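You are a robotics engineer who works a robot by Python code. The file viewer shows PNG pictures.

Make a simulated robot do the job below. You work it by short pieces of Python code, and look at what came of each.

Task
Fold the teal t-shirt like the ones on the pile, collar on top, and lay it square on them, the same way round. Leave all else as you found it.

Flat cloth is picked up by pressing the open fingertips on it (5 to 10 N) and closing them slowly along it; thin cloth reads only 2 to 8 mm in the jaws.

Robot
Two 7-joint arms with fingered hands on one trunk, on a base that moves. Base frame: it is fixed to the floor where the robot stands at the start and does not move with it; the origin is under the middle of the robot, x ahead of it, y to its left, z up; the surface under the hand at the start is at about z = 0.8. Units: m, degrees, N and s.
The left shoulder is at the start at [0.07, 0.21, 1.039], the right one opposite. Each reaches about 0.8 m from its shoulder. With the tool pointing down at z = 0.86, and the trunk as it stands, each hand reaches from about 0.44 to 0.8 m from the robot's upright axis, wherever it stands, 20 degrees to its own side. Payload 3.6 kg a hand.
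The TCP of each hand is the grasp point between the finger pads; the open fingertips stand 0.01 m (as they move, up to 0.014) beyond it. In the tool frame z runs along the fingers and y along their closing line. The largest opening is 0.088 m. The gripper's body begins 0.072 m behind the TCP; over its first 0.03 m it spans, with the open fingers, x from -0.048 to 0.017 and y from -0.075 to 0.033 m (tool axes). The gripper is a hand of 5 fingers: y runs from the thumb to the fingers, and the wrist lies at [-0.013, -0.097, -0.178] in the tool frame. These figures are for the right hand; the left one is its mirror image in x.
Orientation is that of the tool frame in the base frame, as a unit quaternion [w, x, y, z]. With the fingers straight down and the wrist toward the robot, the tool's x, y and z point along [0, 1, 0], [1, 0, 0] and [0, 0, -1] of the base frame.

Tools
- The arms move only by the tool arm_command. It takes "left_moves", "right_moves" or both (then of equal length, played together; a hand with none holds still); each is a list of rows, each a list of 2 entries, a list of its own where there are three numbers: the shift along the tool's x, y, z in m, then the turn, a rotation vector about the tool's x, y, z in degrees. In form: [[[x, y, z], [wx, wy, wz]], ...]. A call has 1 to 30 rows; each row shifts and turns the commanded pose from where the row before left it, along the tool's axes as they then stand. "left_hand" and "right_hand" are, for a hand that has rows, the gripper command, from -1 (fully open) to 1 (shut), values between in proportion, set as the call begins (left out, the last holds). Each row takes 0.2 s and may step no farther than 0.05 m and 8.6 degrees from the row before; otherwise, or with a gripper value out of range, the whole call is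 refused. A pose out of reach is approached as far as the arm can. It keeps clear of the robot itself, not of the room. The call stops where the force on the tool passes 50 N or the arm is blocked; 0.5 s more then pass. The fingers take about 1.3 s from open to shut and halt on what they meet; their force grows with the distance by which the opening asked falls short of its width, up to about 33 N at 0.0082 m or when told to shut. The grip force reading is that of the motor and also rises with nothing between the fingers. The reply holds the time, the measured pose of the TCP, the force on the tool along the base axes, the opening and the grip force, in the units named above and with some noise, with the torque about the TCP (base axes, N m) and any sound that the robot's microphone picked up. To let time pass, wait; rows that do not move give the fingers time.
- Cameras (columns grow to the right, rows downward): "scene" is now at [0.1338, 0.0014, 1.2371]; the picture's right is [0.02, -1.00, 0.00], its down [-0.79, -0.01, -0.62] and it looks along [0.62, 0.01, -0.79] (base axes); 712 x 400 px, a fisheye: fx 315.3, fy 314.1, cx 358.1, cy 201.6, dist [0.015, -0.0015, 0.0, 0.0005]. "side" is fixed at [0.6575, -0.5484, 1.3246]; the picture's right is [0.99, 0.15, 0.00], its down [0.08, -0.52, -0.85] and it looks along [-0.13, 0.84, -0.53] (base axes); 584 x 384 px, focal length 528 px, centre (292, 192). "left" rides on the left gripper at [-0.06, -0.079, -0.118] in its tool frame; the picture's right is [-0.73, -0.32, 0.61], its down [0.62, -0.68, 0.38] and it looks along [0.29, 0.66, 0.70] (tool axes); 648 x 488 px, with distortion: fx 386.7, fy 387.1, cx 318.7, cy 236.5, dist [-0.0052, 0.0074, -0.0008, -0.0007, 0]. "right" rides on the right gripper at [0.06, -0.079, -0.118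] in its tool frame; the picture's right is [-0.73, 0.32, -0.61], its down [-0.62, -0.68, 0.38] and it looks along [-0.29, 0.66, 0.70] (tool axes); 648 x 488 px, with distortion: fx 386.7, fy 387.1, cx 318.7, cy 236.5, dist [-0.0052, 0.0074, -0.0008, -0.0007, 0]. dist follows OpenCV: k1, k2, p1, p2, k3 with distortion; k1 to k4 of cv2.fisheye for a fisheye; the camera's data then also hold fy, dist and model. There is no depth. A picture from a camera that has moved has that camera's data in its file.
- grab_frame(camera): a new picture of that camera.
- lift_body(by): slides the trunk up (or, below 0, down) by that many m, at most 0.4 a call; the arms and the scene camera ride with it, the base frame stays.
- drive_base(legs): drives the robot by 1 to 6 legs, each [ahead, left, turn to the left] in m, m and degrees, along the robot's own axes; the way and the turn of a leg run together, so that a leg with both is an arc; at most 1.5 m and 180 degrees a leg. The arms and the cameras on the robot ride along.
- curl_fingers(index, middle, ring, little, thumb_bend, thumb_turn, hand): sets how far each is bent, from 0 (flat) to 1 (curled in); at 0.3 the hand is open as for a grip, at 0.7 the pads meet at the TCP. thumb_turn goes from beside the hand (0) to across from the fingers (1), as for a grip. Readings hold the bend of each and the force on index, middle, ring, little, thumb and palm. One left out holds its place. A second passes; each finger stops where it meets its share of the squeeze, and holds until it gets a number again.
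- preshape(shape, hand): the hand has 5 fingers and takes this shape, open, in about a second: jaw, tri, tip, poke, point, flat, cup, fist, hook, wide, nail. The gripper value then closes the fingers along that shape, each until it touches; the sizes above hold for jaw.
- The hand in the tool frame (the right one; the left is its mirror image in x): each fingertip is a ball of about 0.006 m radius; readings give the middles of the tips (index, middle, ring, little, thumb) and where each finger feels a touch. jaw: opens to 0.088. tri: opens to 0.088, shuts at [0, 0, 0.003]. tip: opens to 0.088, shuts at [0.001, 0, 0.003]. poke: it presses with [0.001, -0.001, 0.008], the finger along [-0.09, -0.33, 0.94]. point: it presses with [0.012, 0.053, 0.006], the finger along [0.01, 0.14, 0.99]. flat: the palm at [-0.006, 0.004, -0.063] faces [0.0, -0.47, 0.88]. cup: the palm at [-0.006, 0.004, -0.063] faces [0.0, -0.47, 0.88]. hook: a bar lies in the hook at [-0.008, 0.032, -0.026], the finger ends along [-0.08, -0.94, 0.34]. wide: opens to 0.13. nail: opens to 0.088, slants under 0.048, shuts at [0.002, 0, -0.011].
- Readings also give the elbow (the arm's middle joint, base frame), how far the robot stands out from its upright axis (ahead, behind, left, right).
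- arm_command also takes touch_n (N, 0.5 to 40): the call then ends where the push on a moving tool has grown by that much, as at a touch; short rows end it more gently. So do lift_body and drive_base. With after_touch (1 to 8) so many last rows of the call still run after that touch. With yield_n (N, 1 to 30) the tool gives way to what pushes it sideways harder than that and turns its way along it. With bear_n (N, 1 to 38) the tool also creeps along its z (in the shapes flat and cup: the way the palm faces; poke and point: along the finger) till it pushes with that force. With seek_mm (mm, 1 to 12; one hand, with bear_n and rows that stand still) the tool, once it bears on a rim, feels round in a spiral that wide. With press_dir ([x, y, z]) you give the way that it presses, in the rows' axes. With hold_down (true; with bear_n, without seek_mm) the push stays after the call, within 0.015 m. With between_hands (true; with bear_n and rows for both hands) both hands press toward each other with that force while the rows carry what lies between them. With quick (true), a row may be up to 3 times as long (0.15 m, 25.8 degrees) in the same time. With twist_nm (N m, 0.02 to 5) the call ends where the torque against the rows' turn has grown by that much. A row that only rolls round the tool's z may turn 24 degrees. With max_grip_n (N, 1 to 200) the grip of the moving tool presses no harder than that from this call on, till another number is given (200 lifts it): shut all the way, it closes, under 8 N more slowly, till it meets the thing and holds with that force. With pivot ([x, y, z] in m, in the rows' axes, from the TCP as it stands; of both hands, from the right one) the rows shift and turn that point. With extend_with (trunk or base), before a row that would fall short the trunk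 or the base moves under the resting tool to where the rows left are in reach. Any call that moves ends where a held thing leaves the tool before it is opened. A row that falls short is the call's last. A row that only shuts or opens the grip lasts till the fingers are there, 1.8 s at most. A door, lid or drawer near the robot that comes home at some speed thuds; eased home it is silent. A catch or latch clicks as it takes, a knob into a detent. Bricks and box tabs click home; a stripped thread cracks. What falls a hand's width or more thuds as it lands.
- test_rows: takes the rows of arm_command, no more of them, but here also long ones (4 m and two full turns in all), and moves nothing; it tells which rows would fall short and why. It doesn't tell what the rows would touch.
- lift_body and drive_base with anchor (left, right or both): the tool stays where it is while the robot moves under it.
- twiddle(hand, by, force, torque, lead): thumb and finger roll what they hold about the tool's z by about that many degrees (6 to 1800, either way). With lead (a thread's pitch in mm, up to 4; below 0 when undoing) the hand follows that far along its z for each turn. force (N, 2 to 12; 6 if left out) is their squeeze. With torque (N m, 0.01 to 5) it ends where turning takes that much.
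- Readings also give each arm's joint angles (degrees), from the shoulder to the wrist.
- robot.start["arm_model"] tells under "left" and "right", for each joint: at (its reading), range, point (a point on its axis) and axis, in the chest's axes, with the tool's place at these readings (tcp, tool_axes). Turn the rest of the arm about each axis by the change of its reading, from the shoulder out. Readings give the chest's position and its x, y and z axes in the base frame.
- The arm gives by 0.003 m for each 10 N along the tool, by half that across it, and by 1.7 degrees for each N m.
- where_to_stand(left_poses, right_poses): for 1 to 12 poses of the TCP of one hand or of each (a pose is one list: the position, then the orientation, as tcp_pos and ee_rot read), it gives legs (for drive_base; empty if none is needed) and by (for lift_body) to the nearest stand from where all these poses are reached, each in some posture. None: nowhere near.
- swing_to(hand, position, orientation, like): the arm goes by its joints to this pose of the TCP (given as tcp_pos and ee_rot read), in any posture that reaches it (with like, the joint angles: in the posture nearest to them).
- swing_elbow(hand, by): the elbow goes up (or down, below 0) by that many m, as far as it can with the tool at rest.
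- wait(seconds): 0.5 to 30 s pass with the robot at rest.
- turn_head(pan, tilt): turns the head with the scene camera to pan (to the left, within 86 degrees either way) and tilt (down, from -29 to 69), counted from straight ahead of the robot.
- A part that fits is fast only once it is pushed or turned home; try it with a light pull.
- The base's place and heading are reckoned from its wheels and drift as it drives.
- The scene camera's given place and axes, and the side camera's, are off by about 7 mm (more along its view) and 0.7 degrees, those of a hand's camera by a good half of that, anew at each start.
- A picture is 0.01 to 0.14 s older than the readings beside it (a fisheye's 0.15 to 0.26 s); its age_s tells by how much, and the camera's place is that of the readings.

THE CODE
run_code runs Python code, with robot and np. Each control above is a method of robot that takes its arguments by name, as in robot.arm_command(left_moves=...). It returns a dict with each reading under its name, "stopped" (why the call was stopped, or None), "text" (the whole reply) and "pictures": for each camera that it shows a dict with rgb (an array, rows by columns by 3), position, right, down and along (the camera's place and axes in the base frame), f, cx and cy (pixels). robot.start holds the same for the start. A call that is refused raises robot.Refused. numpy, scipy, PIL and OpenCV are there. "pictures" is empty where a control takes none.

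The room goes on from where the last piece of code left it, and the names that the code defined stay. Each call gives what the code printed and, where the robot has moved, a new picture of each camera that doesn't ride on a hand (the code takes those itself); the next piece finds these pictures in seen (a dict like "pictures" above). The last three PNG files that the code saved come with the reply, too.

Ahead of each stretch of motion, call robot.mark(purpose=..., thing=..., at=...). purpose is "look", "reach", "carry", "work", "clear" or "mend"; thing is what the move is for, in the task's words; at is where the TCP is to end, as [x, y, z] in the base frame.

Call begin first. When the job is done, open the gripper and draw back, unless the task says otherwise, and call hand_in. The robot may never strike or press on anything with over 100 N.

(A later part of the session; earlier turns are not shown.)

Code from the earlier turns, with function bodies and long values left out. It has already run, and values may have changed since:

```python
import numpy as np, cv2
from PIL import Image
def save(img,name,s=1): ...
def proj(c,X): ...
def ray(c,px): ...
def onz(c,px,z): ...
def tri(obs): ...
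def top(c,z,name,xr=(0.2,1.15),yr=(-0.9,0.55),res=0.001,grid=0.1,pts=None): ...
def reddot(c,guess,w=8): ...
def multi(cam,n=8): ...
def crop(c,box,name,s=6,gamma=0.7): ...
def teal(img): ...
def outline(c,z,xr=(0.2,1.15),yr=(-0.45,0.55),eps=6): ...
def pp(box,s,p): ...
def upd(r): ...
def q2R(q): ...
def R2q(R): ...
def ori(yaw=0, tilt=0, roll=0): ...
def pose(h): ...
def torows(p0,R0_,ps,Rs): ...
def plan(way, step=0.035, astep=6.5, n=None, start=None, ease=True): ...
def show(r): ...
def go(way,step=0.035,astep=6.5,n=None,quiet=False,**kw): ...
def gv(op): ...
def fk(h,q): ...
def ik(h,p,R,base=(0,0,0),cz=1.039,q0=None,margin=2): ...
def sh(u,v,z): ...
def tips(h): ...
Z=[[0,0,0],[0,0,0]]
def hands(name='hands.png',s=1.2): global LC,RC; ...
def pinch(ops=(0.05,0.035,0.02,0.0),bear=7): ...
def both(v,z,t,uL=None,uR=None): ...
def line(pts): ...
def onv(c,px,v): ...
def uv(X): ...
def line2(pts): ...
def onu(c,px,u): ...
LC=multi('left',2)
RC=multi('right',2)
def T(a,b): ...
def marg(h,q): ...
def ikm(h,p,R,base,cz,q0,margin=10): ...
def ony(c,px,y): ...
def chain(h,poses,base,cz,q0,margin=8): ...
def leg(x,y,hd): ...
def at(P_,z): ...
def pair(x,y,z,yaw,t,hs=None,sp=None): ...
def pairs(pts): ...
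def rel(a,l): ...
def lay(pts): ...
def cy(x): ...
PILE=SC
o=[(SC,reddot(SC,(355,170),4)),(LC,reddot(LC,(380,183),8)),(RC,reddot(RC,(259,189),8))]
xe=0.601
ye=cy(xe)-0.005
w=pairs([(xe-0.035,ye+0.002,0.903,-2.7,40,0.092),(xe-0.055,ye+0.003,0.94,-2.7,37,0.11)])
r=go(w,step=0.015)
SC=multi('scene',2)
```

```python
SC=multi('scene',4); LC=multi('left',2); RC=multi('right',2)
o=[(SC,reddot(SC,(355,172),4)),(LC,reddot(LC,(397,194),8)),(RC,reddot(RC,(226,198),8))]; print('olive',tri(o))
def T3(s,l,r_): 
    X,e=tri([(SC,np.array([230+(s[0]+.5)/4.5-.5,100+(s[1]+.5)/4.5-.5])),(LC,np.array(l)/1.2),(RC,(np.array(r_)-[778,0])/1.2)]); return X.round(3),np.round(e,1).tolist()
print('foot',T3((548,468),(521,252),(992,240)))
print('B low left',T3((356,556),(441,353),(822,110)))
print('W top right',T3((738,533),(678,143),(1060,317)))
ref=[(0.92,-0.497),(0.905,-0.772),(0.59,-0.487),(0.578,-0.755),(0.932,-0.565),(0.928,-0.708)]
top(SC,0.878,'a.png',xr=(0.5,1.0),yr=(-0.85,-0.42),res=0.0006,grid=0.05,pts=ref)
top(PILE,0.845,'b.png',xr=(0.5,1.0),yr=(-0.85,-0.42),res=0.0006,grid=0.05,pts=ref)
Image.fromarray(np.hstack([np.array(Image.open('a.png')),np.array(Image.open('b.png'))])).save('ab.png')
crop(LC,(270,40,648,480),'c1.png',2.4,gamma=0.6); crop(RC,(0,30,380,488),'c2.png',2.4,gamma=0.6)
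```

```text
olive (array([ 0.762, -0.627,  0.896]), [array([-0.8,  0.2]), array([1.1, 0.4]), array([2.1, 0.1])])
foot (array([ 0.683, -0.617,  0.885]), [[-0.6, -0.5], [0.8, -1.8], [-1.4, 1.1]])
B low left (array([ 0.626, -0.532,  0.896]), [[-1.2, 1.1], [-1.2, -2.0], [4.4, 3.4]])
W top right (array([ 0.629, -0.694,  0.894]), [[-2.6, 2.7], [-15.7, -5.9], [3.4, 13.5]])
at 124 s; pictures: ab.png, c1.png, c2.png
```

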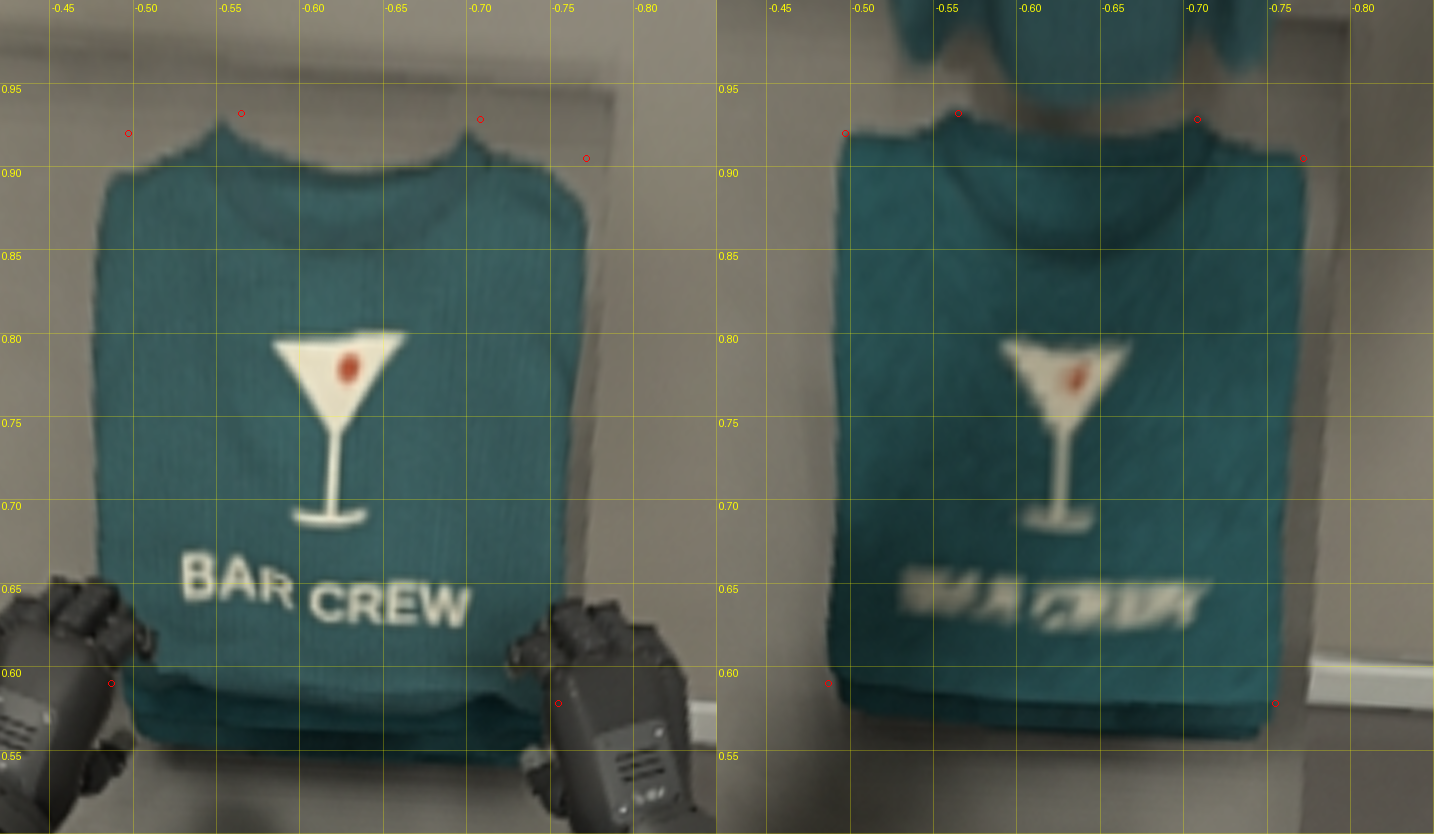

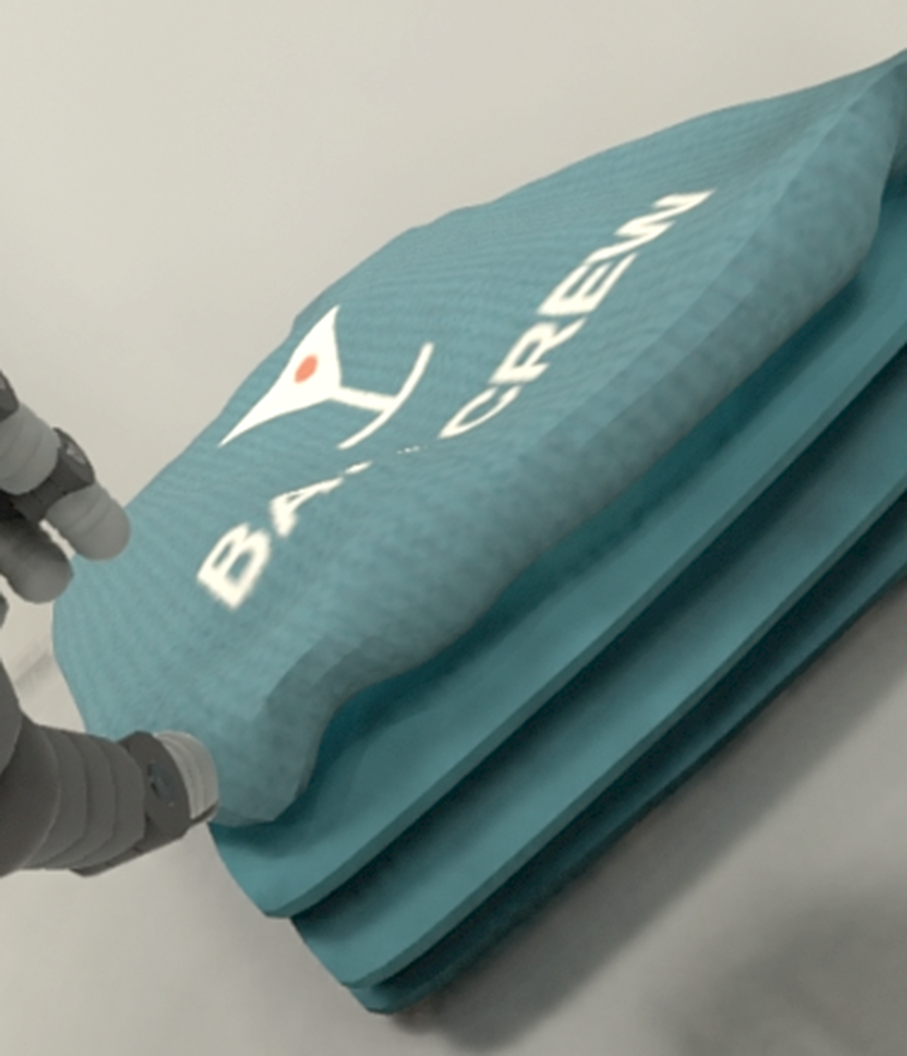

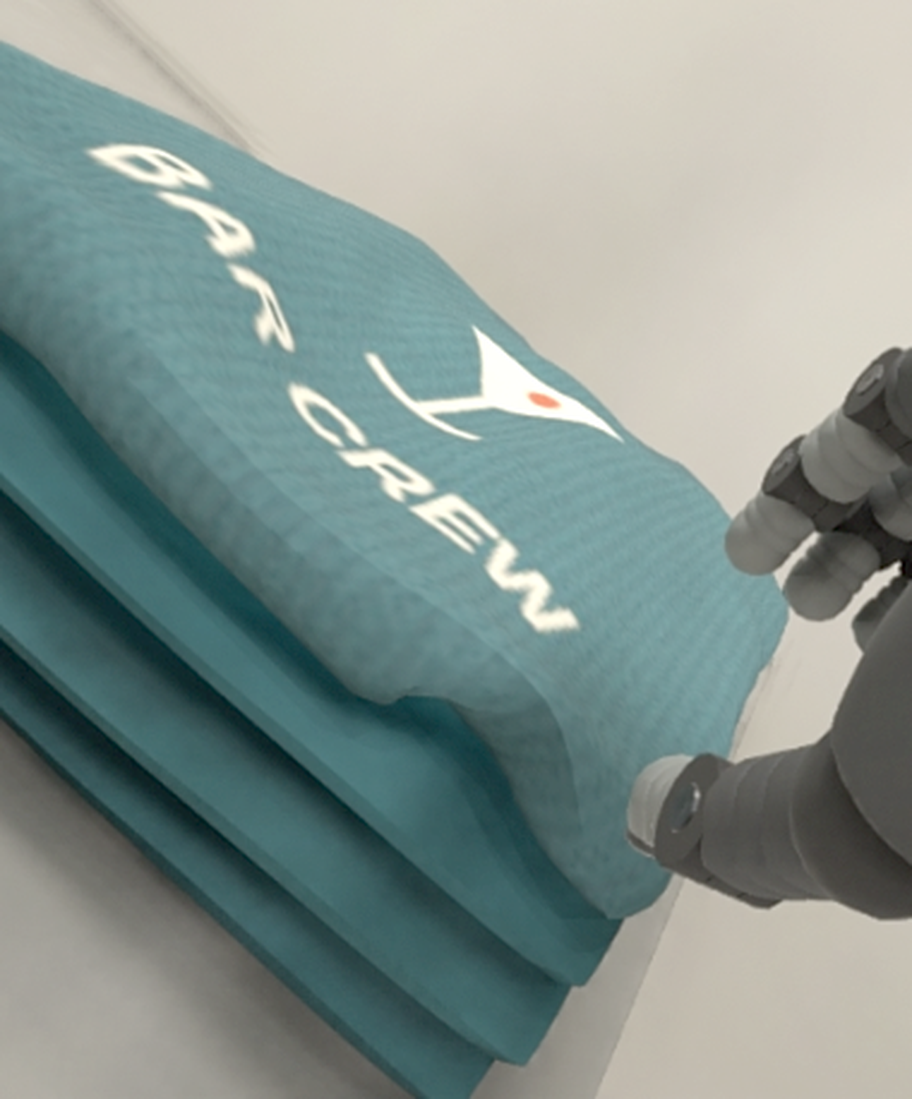

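```python
w={'left':[((0.565,-0.45,0.965),ori(-30,33)),((0.60,-0.35,1.0),ori(-50,28))],'right':[((0.55,-0.79,0.968),ori(25,33)),((0.575,-0.89,1.0),ori(45,28))]}
print(robot.test_rows(**plan(w,0.03))['text'][:200])
robot.mark(purpose='clear',thing='teal t-shirt',at=[0.60,-0.35,1.0])
r=go(w,step=0.03,left_hand=-1,right_hand=-1)
SC=multi('scene',3); crop(SC,(230,100,490,330),'c1.png',4.5,gamma=0.6)
LC=multi('left',2); RC=multi('right',2); crop(LC,(200,0,648,488),'c2.png',2.2,gamma=0.6); crop(RC,(0,0,448,488),'c3.png',2.2,gamma=0.6)
```

```text
left hand would fall short: row 1, 2, 3, 4 (row 1: joint 4 at its end (1 is at the shoulder); short by 0.008 m and 1.0 degrees; another posture of the arm reaches the last pose; with extend_with the r
stopped: None t 125.2
left [0.5557, -0.5093, 0.9305] F [-0.1, 0.4, -0.2] open 0.0801 grip 0.1 ff [0.1, 0.1, 0.1, 0.0, 0.0, 0.0] J [54.6, 63.0, -106.1, 143.9, -37.0, -69.2, 97.4]
right [0.5435, -0.7316, 0.9378] F [0.9, -0.3, -1.2] open 0.0806 grip 0.0 ff [0.1, 0.1, 0.1, 0.0, 0.0, 0.1] J [41.1, 59.3, -89.4, 143.8, -32.9, -66.5, 87.8]
base [0.1494, -0.6095, -3.4] chest [0.1522, -0.6091, 1.1991]
at 128 s; pictures: scene, side, c1.png, c2.png, c3.png
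```

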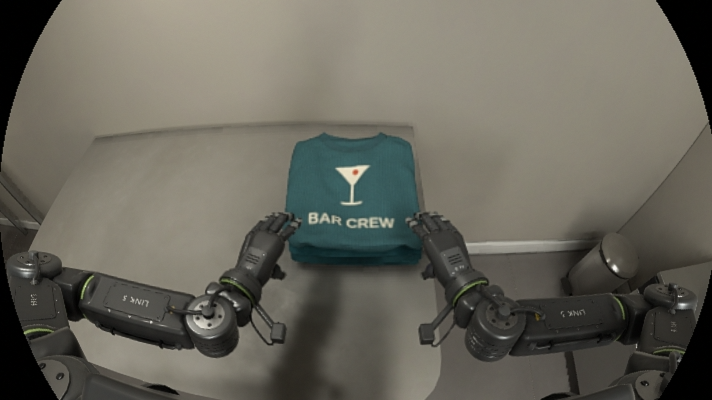

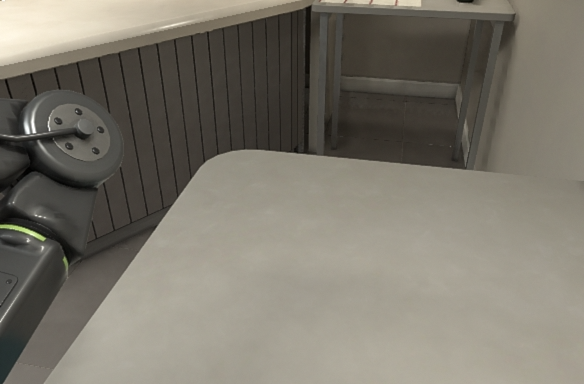

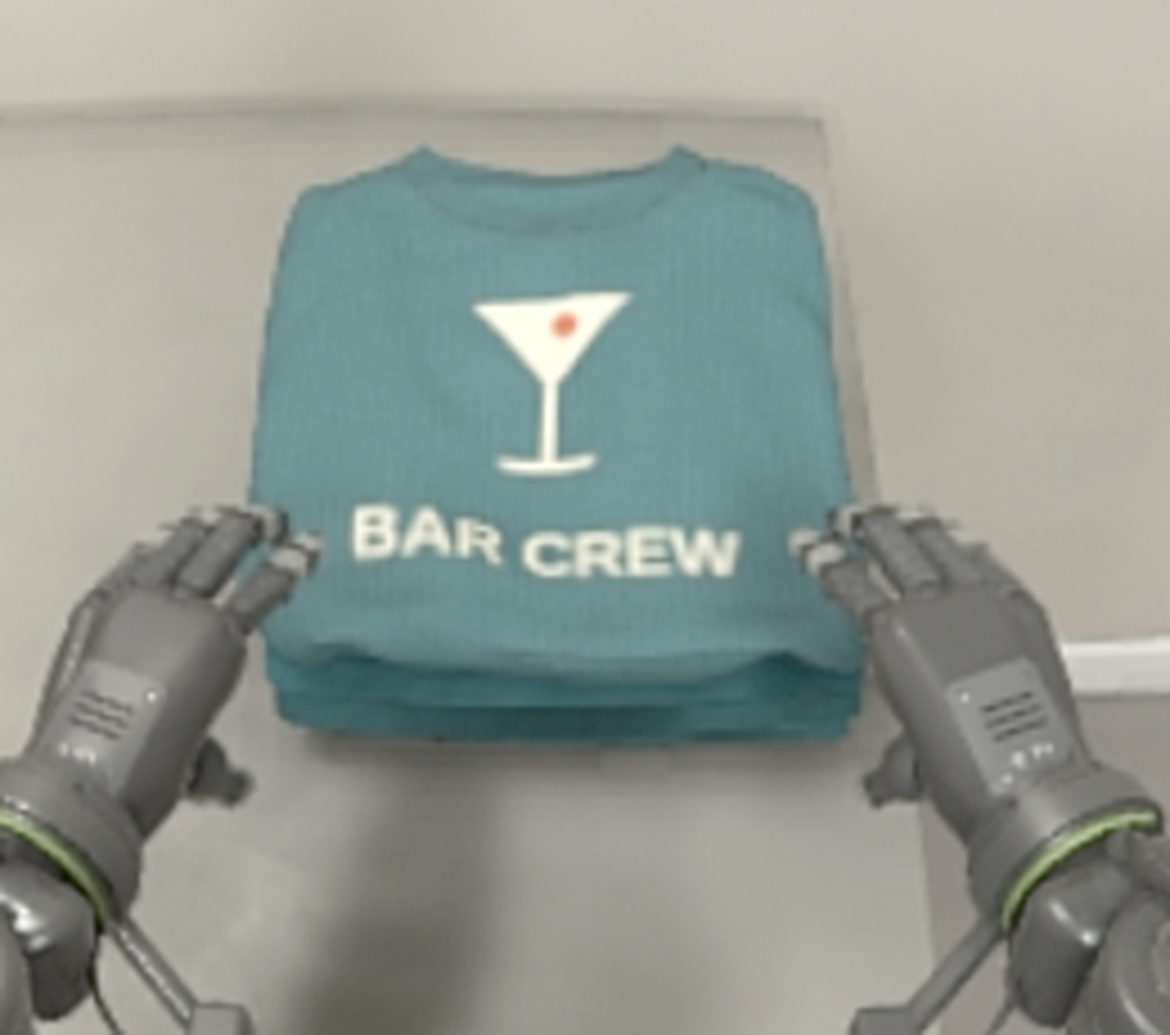

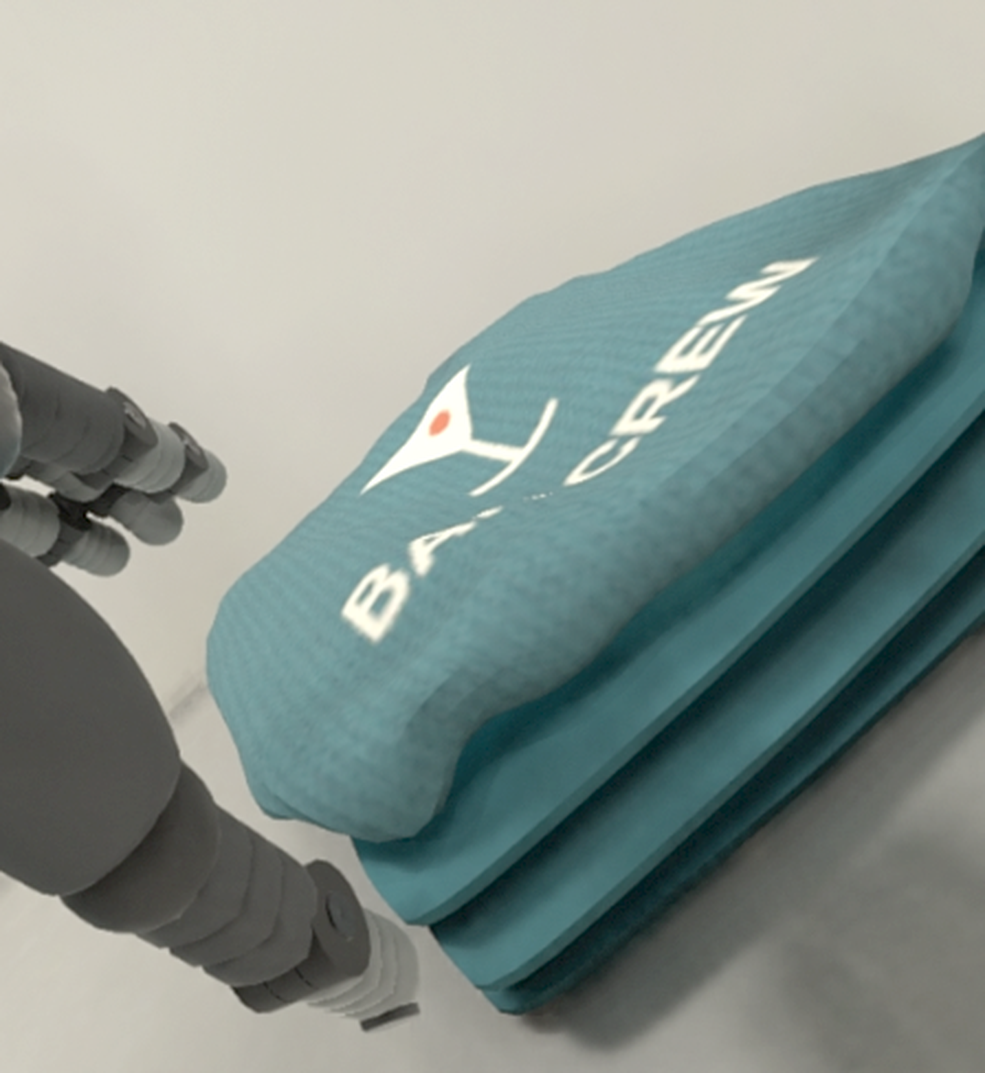

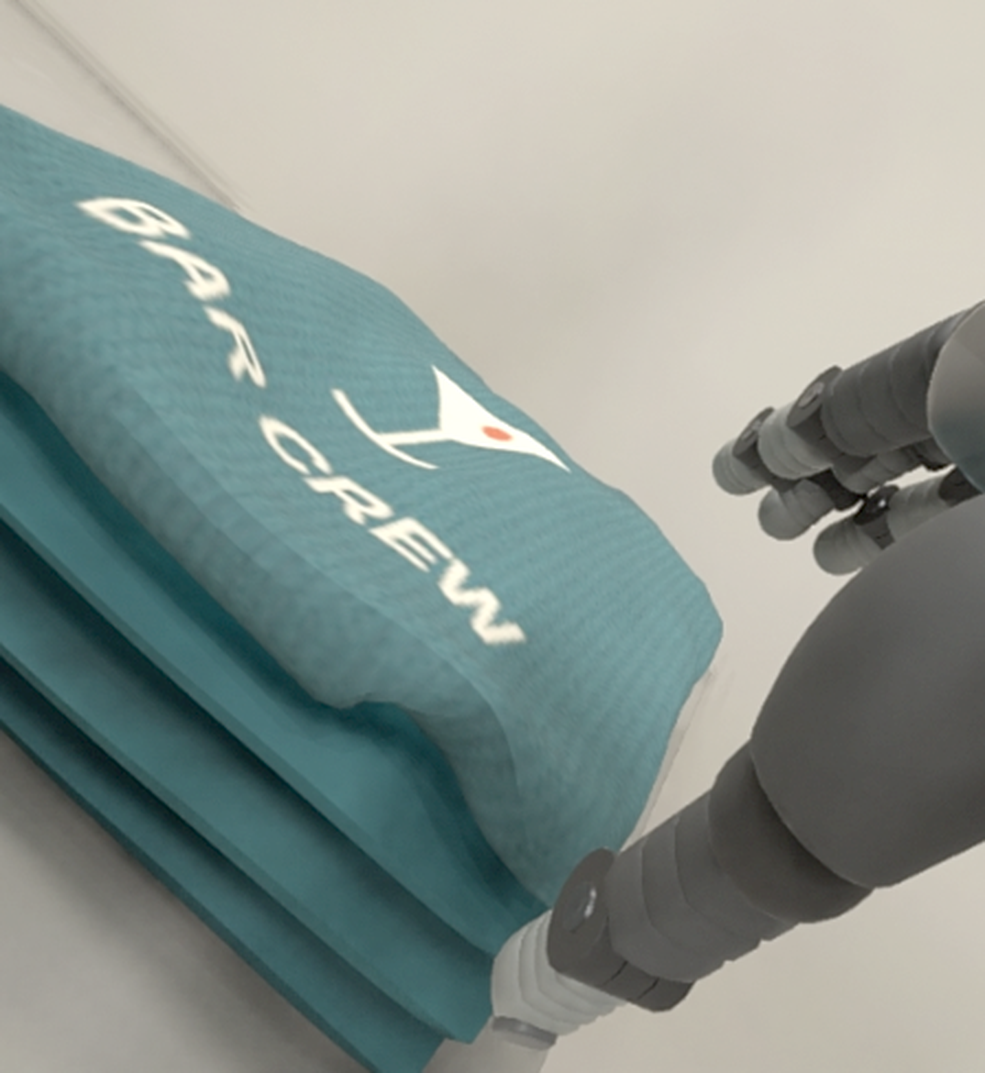

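```python
w={'left':[((0.595,-0.46,0.965),ori(-28,30)),((0.66,-0.34,1.0),ori(-50,25))],'right':[((0.582,-0.78,0.97),ori(23,30)),((0.635,-0.90,1.0),ori(45,25))]}
pl=plan(w,0.03,n=None)
pl=plan(w,0.03,ease=False)
t=robot.test_rows(**pl)['text']; print(t[:400])
if t.startswith('every row'):
    robot.mark(purpose='clear',thing='teal t-shirt',at=[0.66,-0.34,1.0])
    r=upd(robot.arm_command(**pl)); show(r)
    SC=multi('scene',3); crop(SC,(230,100,490,330),'c1.png',4.5,gamma=0.6)
    LC=multi('left',2); RC=multi('right',2); crop(LC,(200,0,648,488),'c2.png',2.2,gamma=0.6); crop(RC,(0,0,448,488),'c3.png',2.2,gamma=0.6)
```

```text
left hand would fall short: row 1 (row 1: joint 4 at its end (1 is at the shoulder); short by 0.012 m and 2.0 degrees; another posture of the arm reaches the last pose; with extend_with the robot looks for a place from which the rows are in reach)
left fingertips at the last pose, as now bent (base frame): [[0.685, -0.378, 1.02], [0.696, -0.37, 1.019], [0.707, -0.361, 1.021], [0.71, -0.345, 1.035]
at 130 s; pictures: scene, side
```

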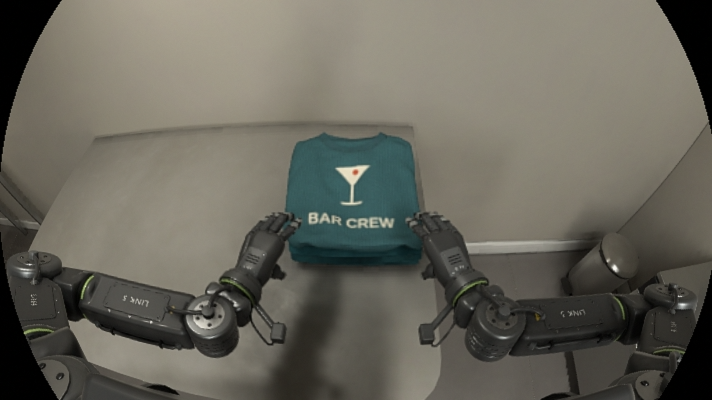

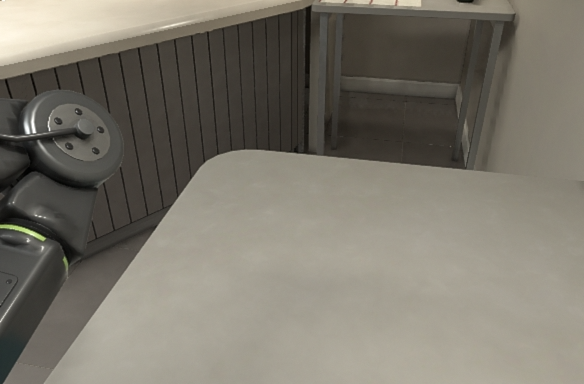

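```python
for dz,tl in[(0.012,38),(0.005,40)]:
    w={'left':[((0.60,-0.465,0.93+dz),ori(-27,tl)),((0.67,-0.34,0.975),ori(-50,33))],'right':[((0.588,-0.778,0.937+dz),ori(22,tl)),((0.645,-0.91,0.975),ori(45,33))]}
    pl=plan(w,0.032,ease=False)
    t=robot.test_rows(**pl)['text']; print(t[:200])
    if t.startswith('every row'): break
if t.startswith('every row'):
    robot.mark(purpose='clear',thing='teal t-shirt',at=[0.67,-0.34,0.975])
    r=upd(robot.arm_command(**pl)); show(r)
    SC=multi('scene',3); crop(SC,(230,100,490,330),'c1.png',4.5,gamma=0.6)
    LC=multi('left',2); RC=multi('right',2); crop(LC,(200,0,648,488),'c2.png',2.2,gamma=0.6); crop(RC,(0,0,448,488),'c3.png',2.2,gamma=0.6)
```

```text
every row is in reach
left fingertips at the last pose, as now bent (base frame): [[0.693, -0.376, 1.001], [0.704, -0.367, 1.0], [0.715, -0.358, 1.002], [0.717, -0.341, 1.015], [0.642, -0.308, 0.947]]
stopped: None t 135.4
left [0.6703, -0.3409, 0.9743] F [0.2, 0.2, 0.5] open 0.0823 grip 0.1 ff [0.0, 0.0, 0.0, 0.0, 0.0, 0.0] J [17.3, 80.0, -33.2, 104.9, -33.9, 26.3, 102.9]
right [0.645, -0.9083, 0.9762] F [-0.3, -0.7, 0.0] open 0.0822 grip 0.1 ff [0.0, 0.0, 0.1, 0.0, 0.0, 0.0] J [63.6, 80.9, -83.5, 105.9, -20.1, 21.1, 93.1]
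base [0.1494, -0.6095, -3.4] chest [0.1527, -0.6091, 1.199]
at 138 s; pictures: scene, side, c1.png, c2.png, c3.png
```

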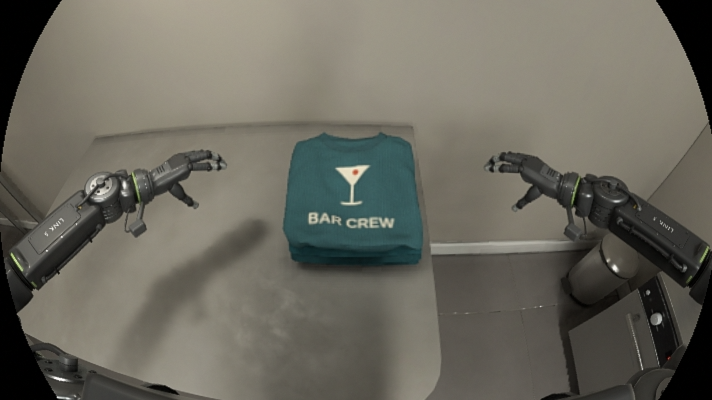

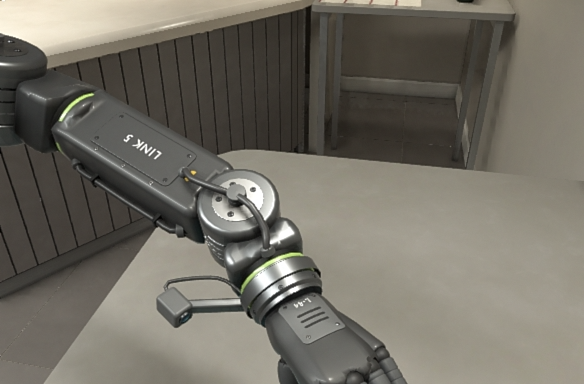

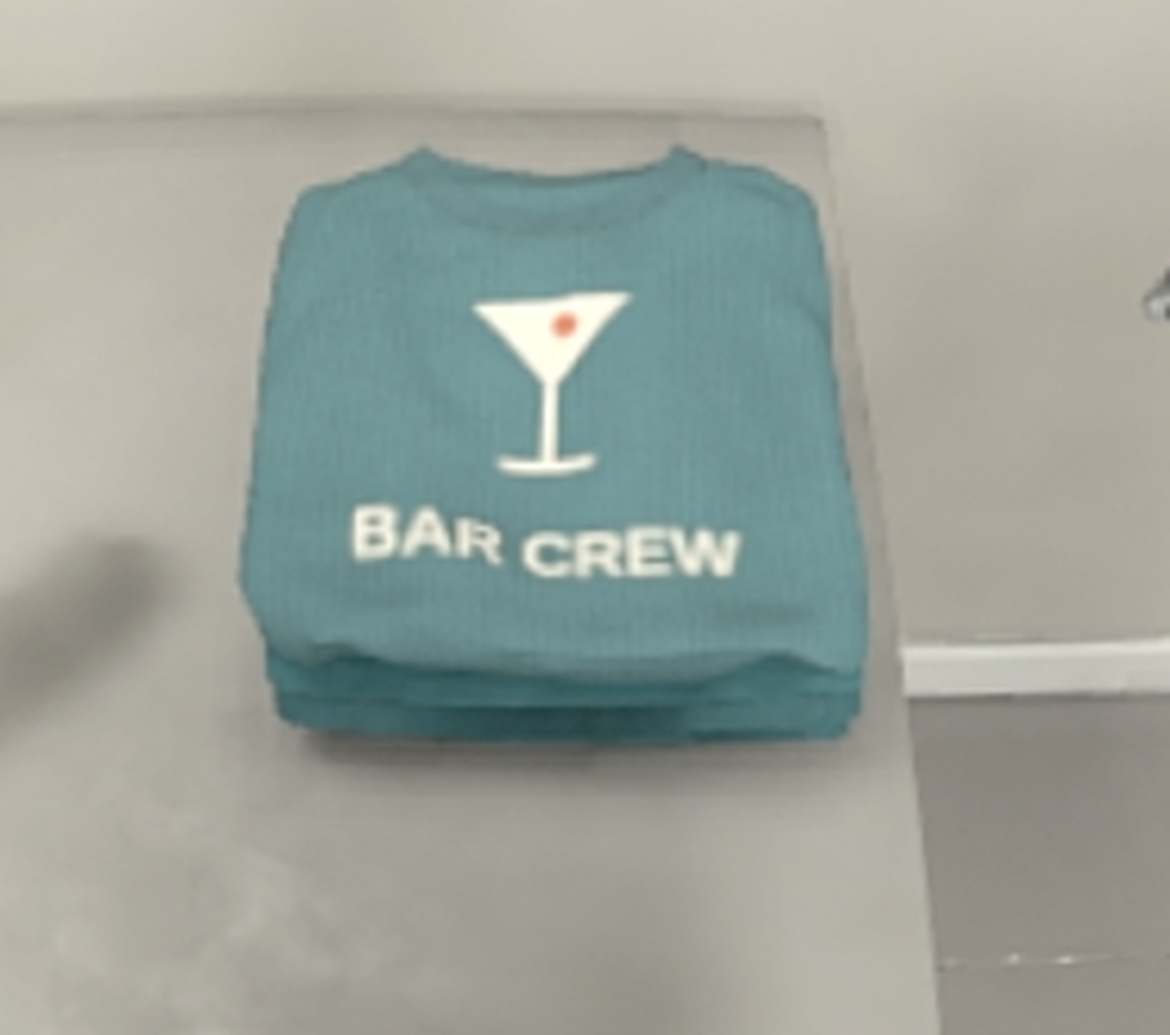

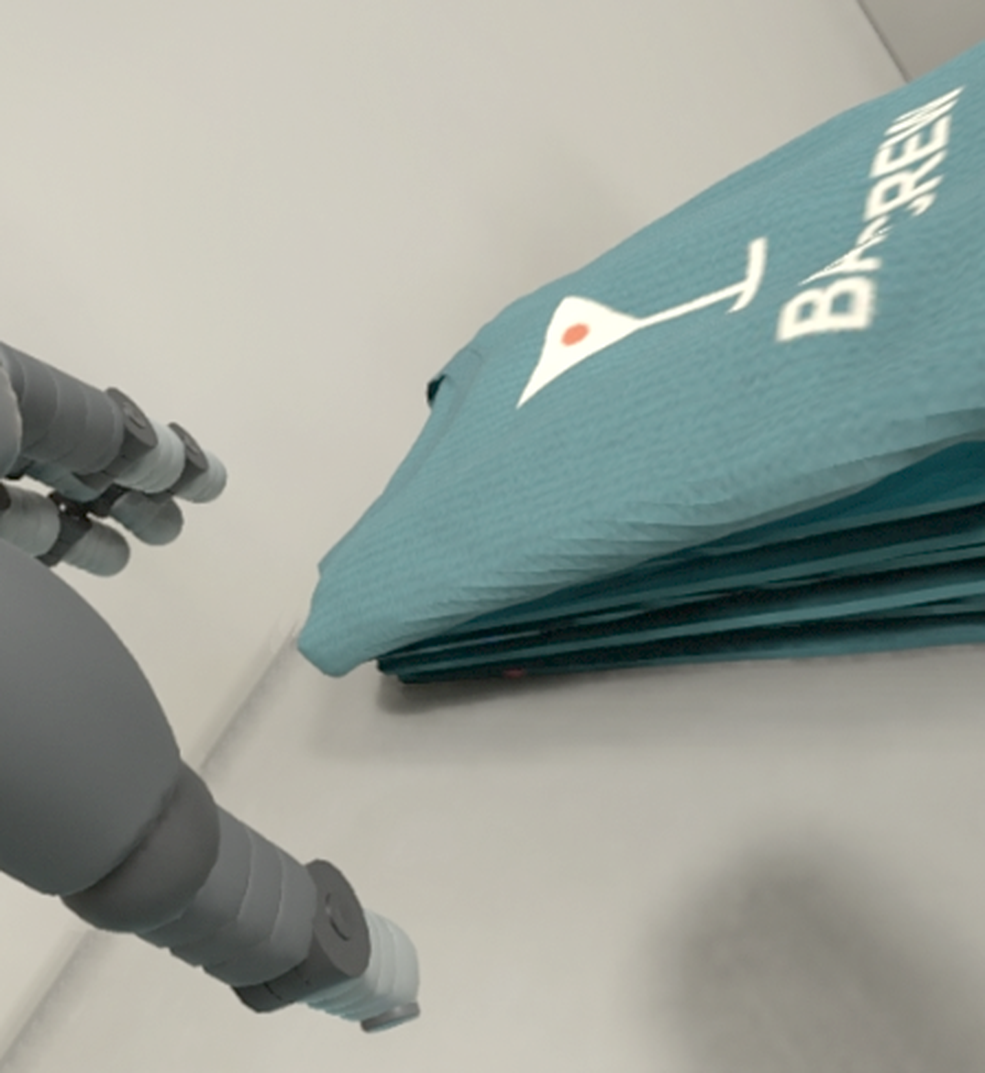

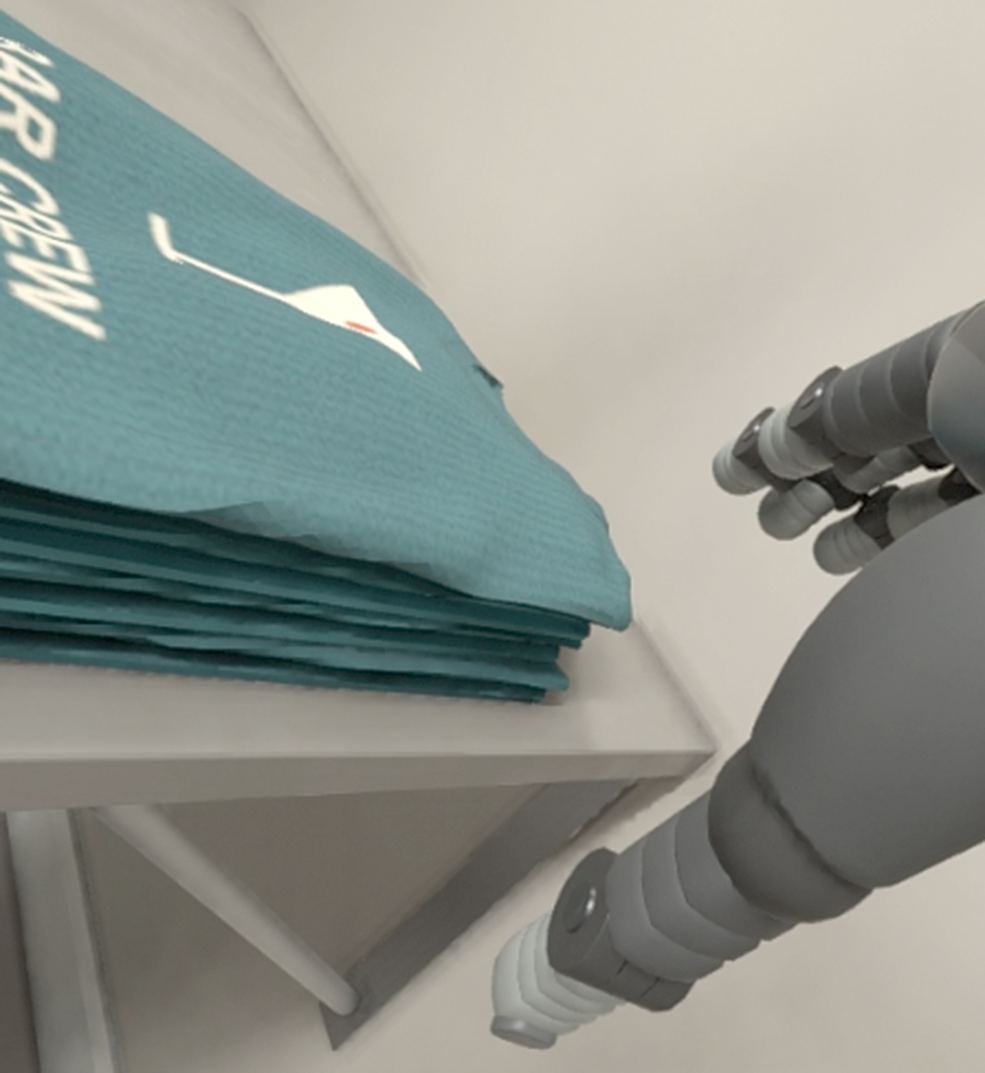

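```python
print('L shoulder',tri([(SC,np.array([297.8,142.5])),(LC,np.array([200+308/2.2,655/2.2]))]))
print('R shoulder',tri([(SC,np.array([410.5,144.])),(RC,np.array([630/2.2,610/2.2]))]))
print('R collar tip',tri([(SC,np.array([381.,132.5])),(LC,np.array([200+428/2.2,395/2.2]))]))
print('L collar tip',tri([(SC,np.array([324.,132.5])),(RC,np.array([500/2.2,385/2.2]))]))
print('pile far L',tri([(PILE,np.array([303.,145.5])),(LC,np.array([200+378/2.2,660/2.2]))]),'pile far R',tri([(PILE,np.array([408.5,146.])),(RC,np.array([590/2.2,625/2.2]))]))
o=[(SC,reddot(SC,(355,172),4)),(LC,reddot(LC,(461,152),8))]; print('olive',tri(o))
a=PILE['rgb'][235:280,275:435]; b=SC['rgb'][235:280,275:435]
save((np.clip((np.vstack([a,b])/255.)**0.6*1.1,0,1)*255).astype(np.uint8),'c1.png',7)
print(SC['position'],PILE['position'])
```

```text
L shoulder (array([ 0.914, -0.483,  0.858]), [array([-0.1, -0.2]), array([0.5, 0. ])])
R shoulder (array([ 0.875, -0.773,  0.877]), [array([ 0.3, -0.6]), array([-1.5,  0.2])])
R collar tip (array([ 0.928, -0.701,  0.875]), [array([-0.5, -1.5]), array([2.8, 0.3])])
L collar tip (array([ 0.933, -0.553,  0.87 ]), [array([-0.2,  0.5]), array([ 0.9, -0.1])])
pile far L (array([ 0.908, -0.5  ,  0.837]), [array([1.6, 4.2]), array([-10. ,  -1.9])]) pile far R (array([ 0.877, -0.767,  0.86 ]), [array([-0.9,  2.1]), array([ 5.2, -0.7])])
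olive (array([ 0.767, -0.628,  0.894]), [array([-0.2, -1.1]), array([2.4, 0.2])])
[ 0.283 -0.615  1.397] [ 0.286 -0.615  1.398]
at 138 s; pictures: c1.png
```

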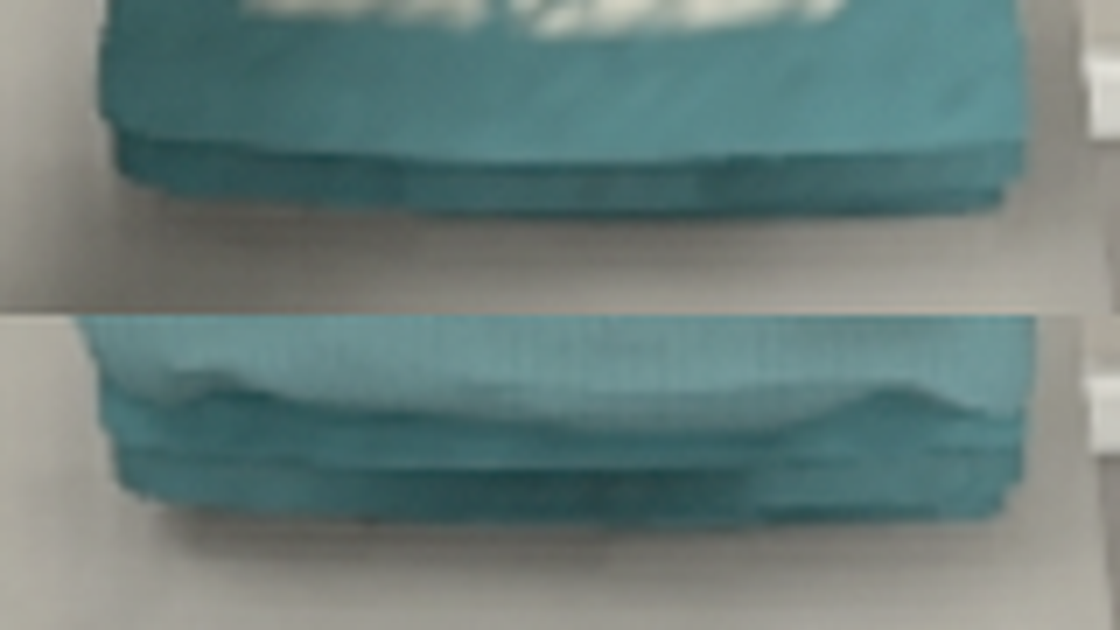

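Request:
hand_in()

```text
Handed in.
```

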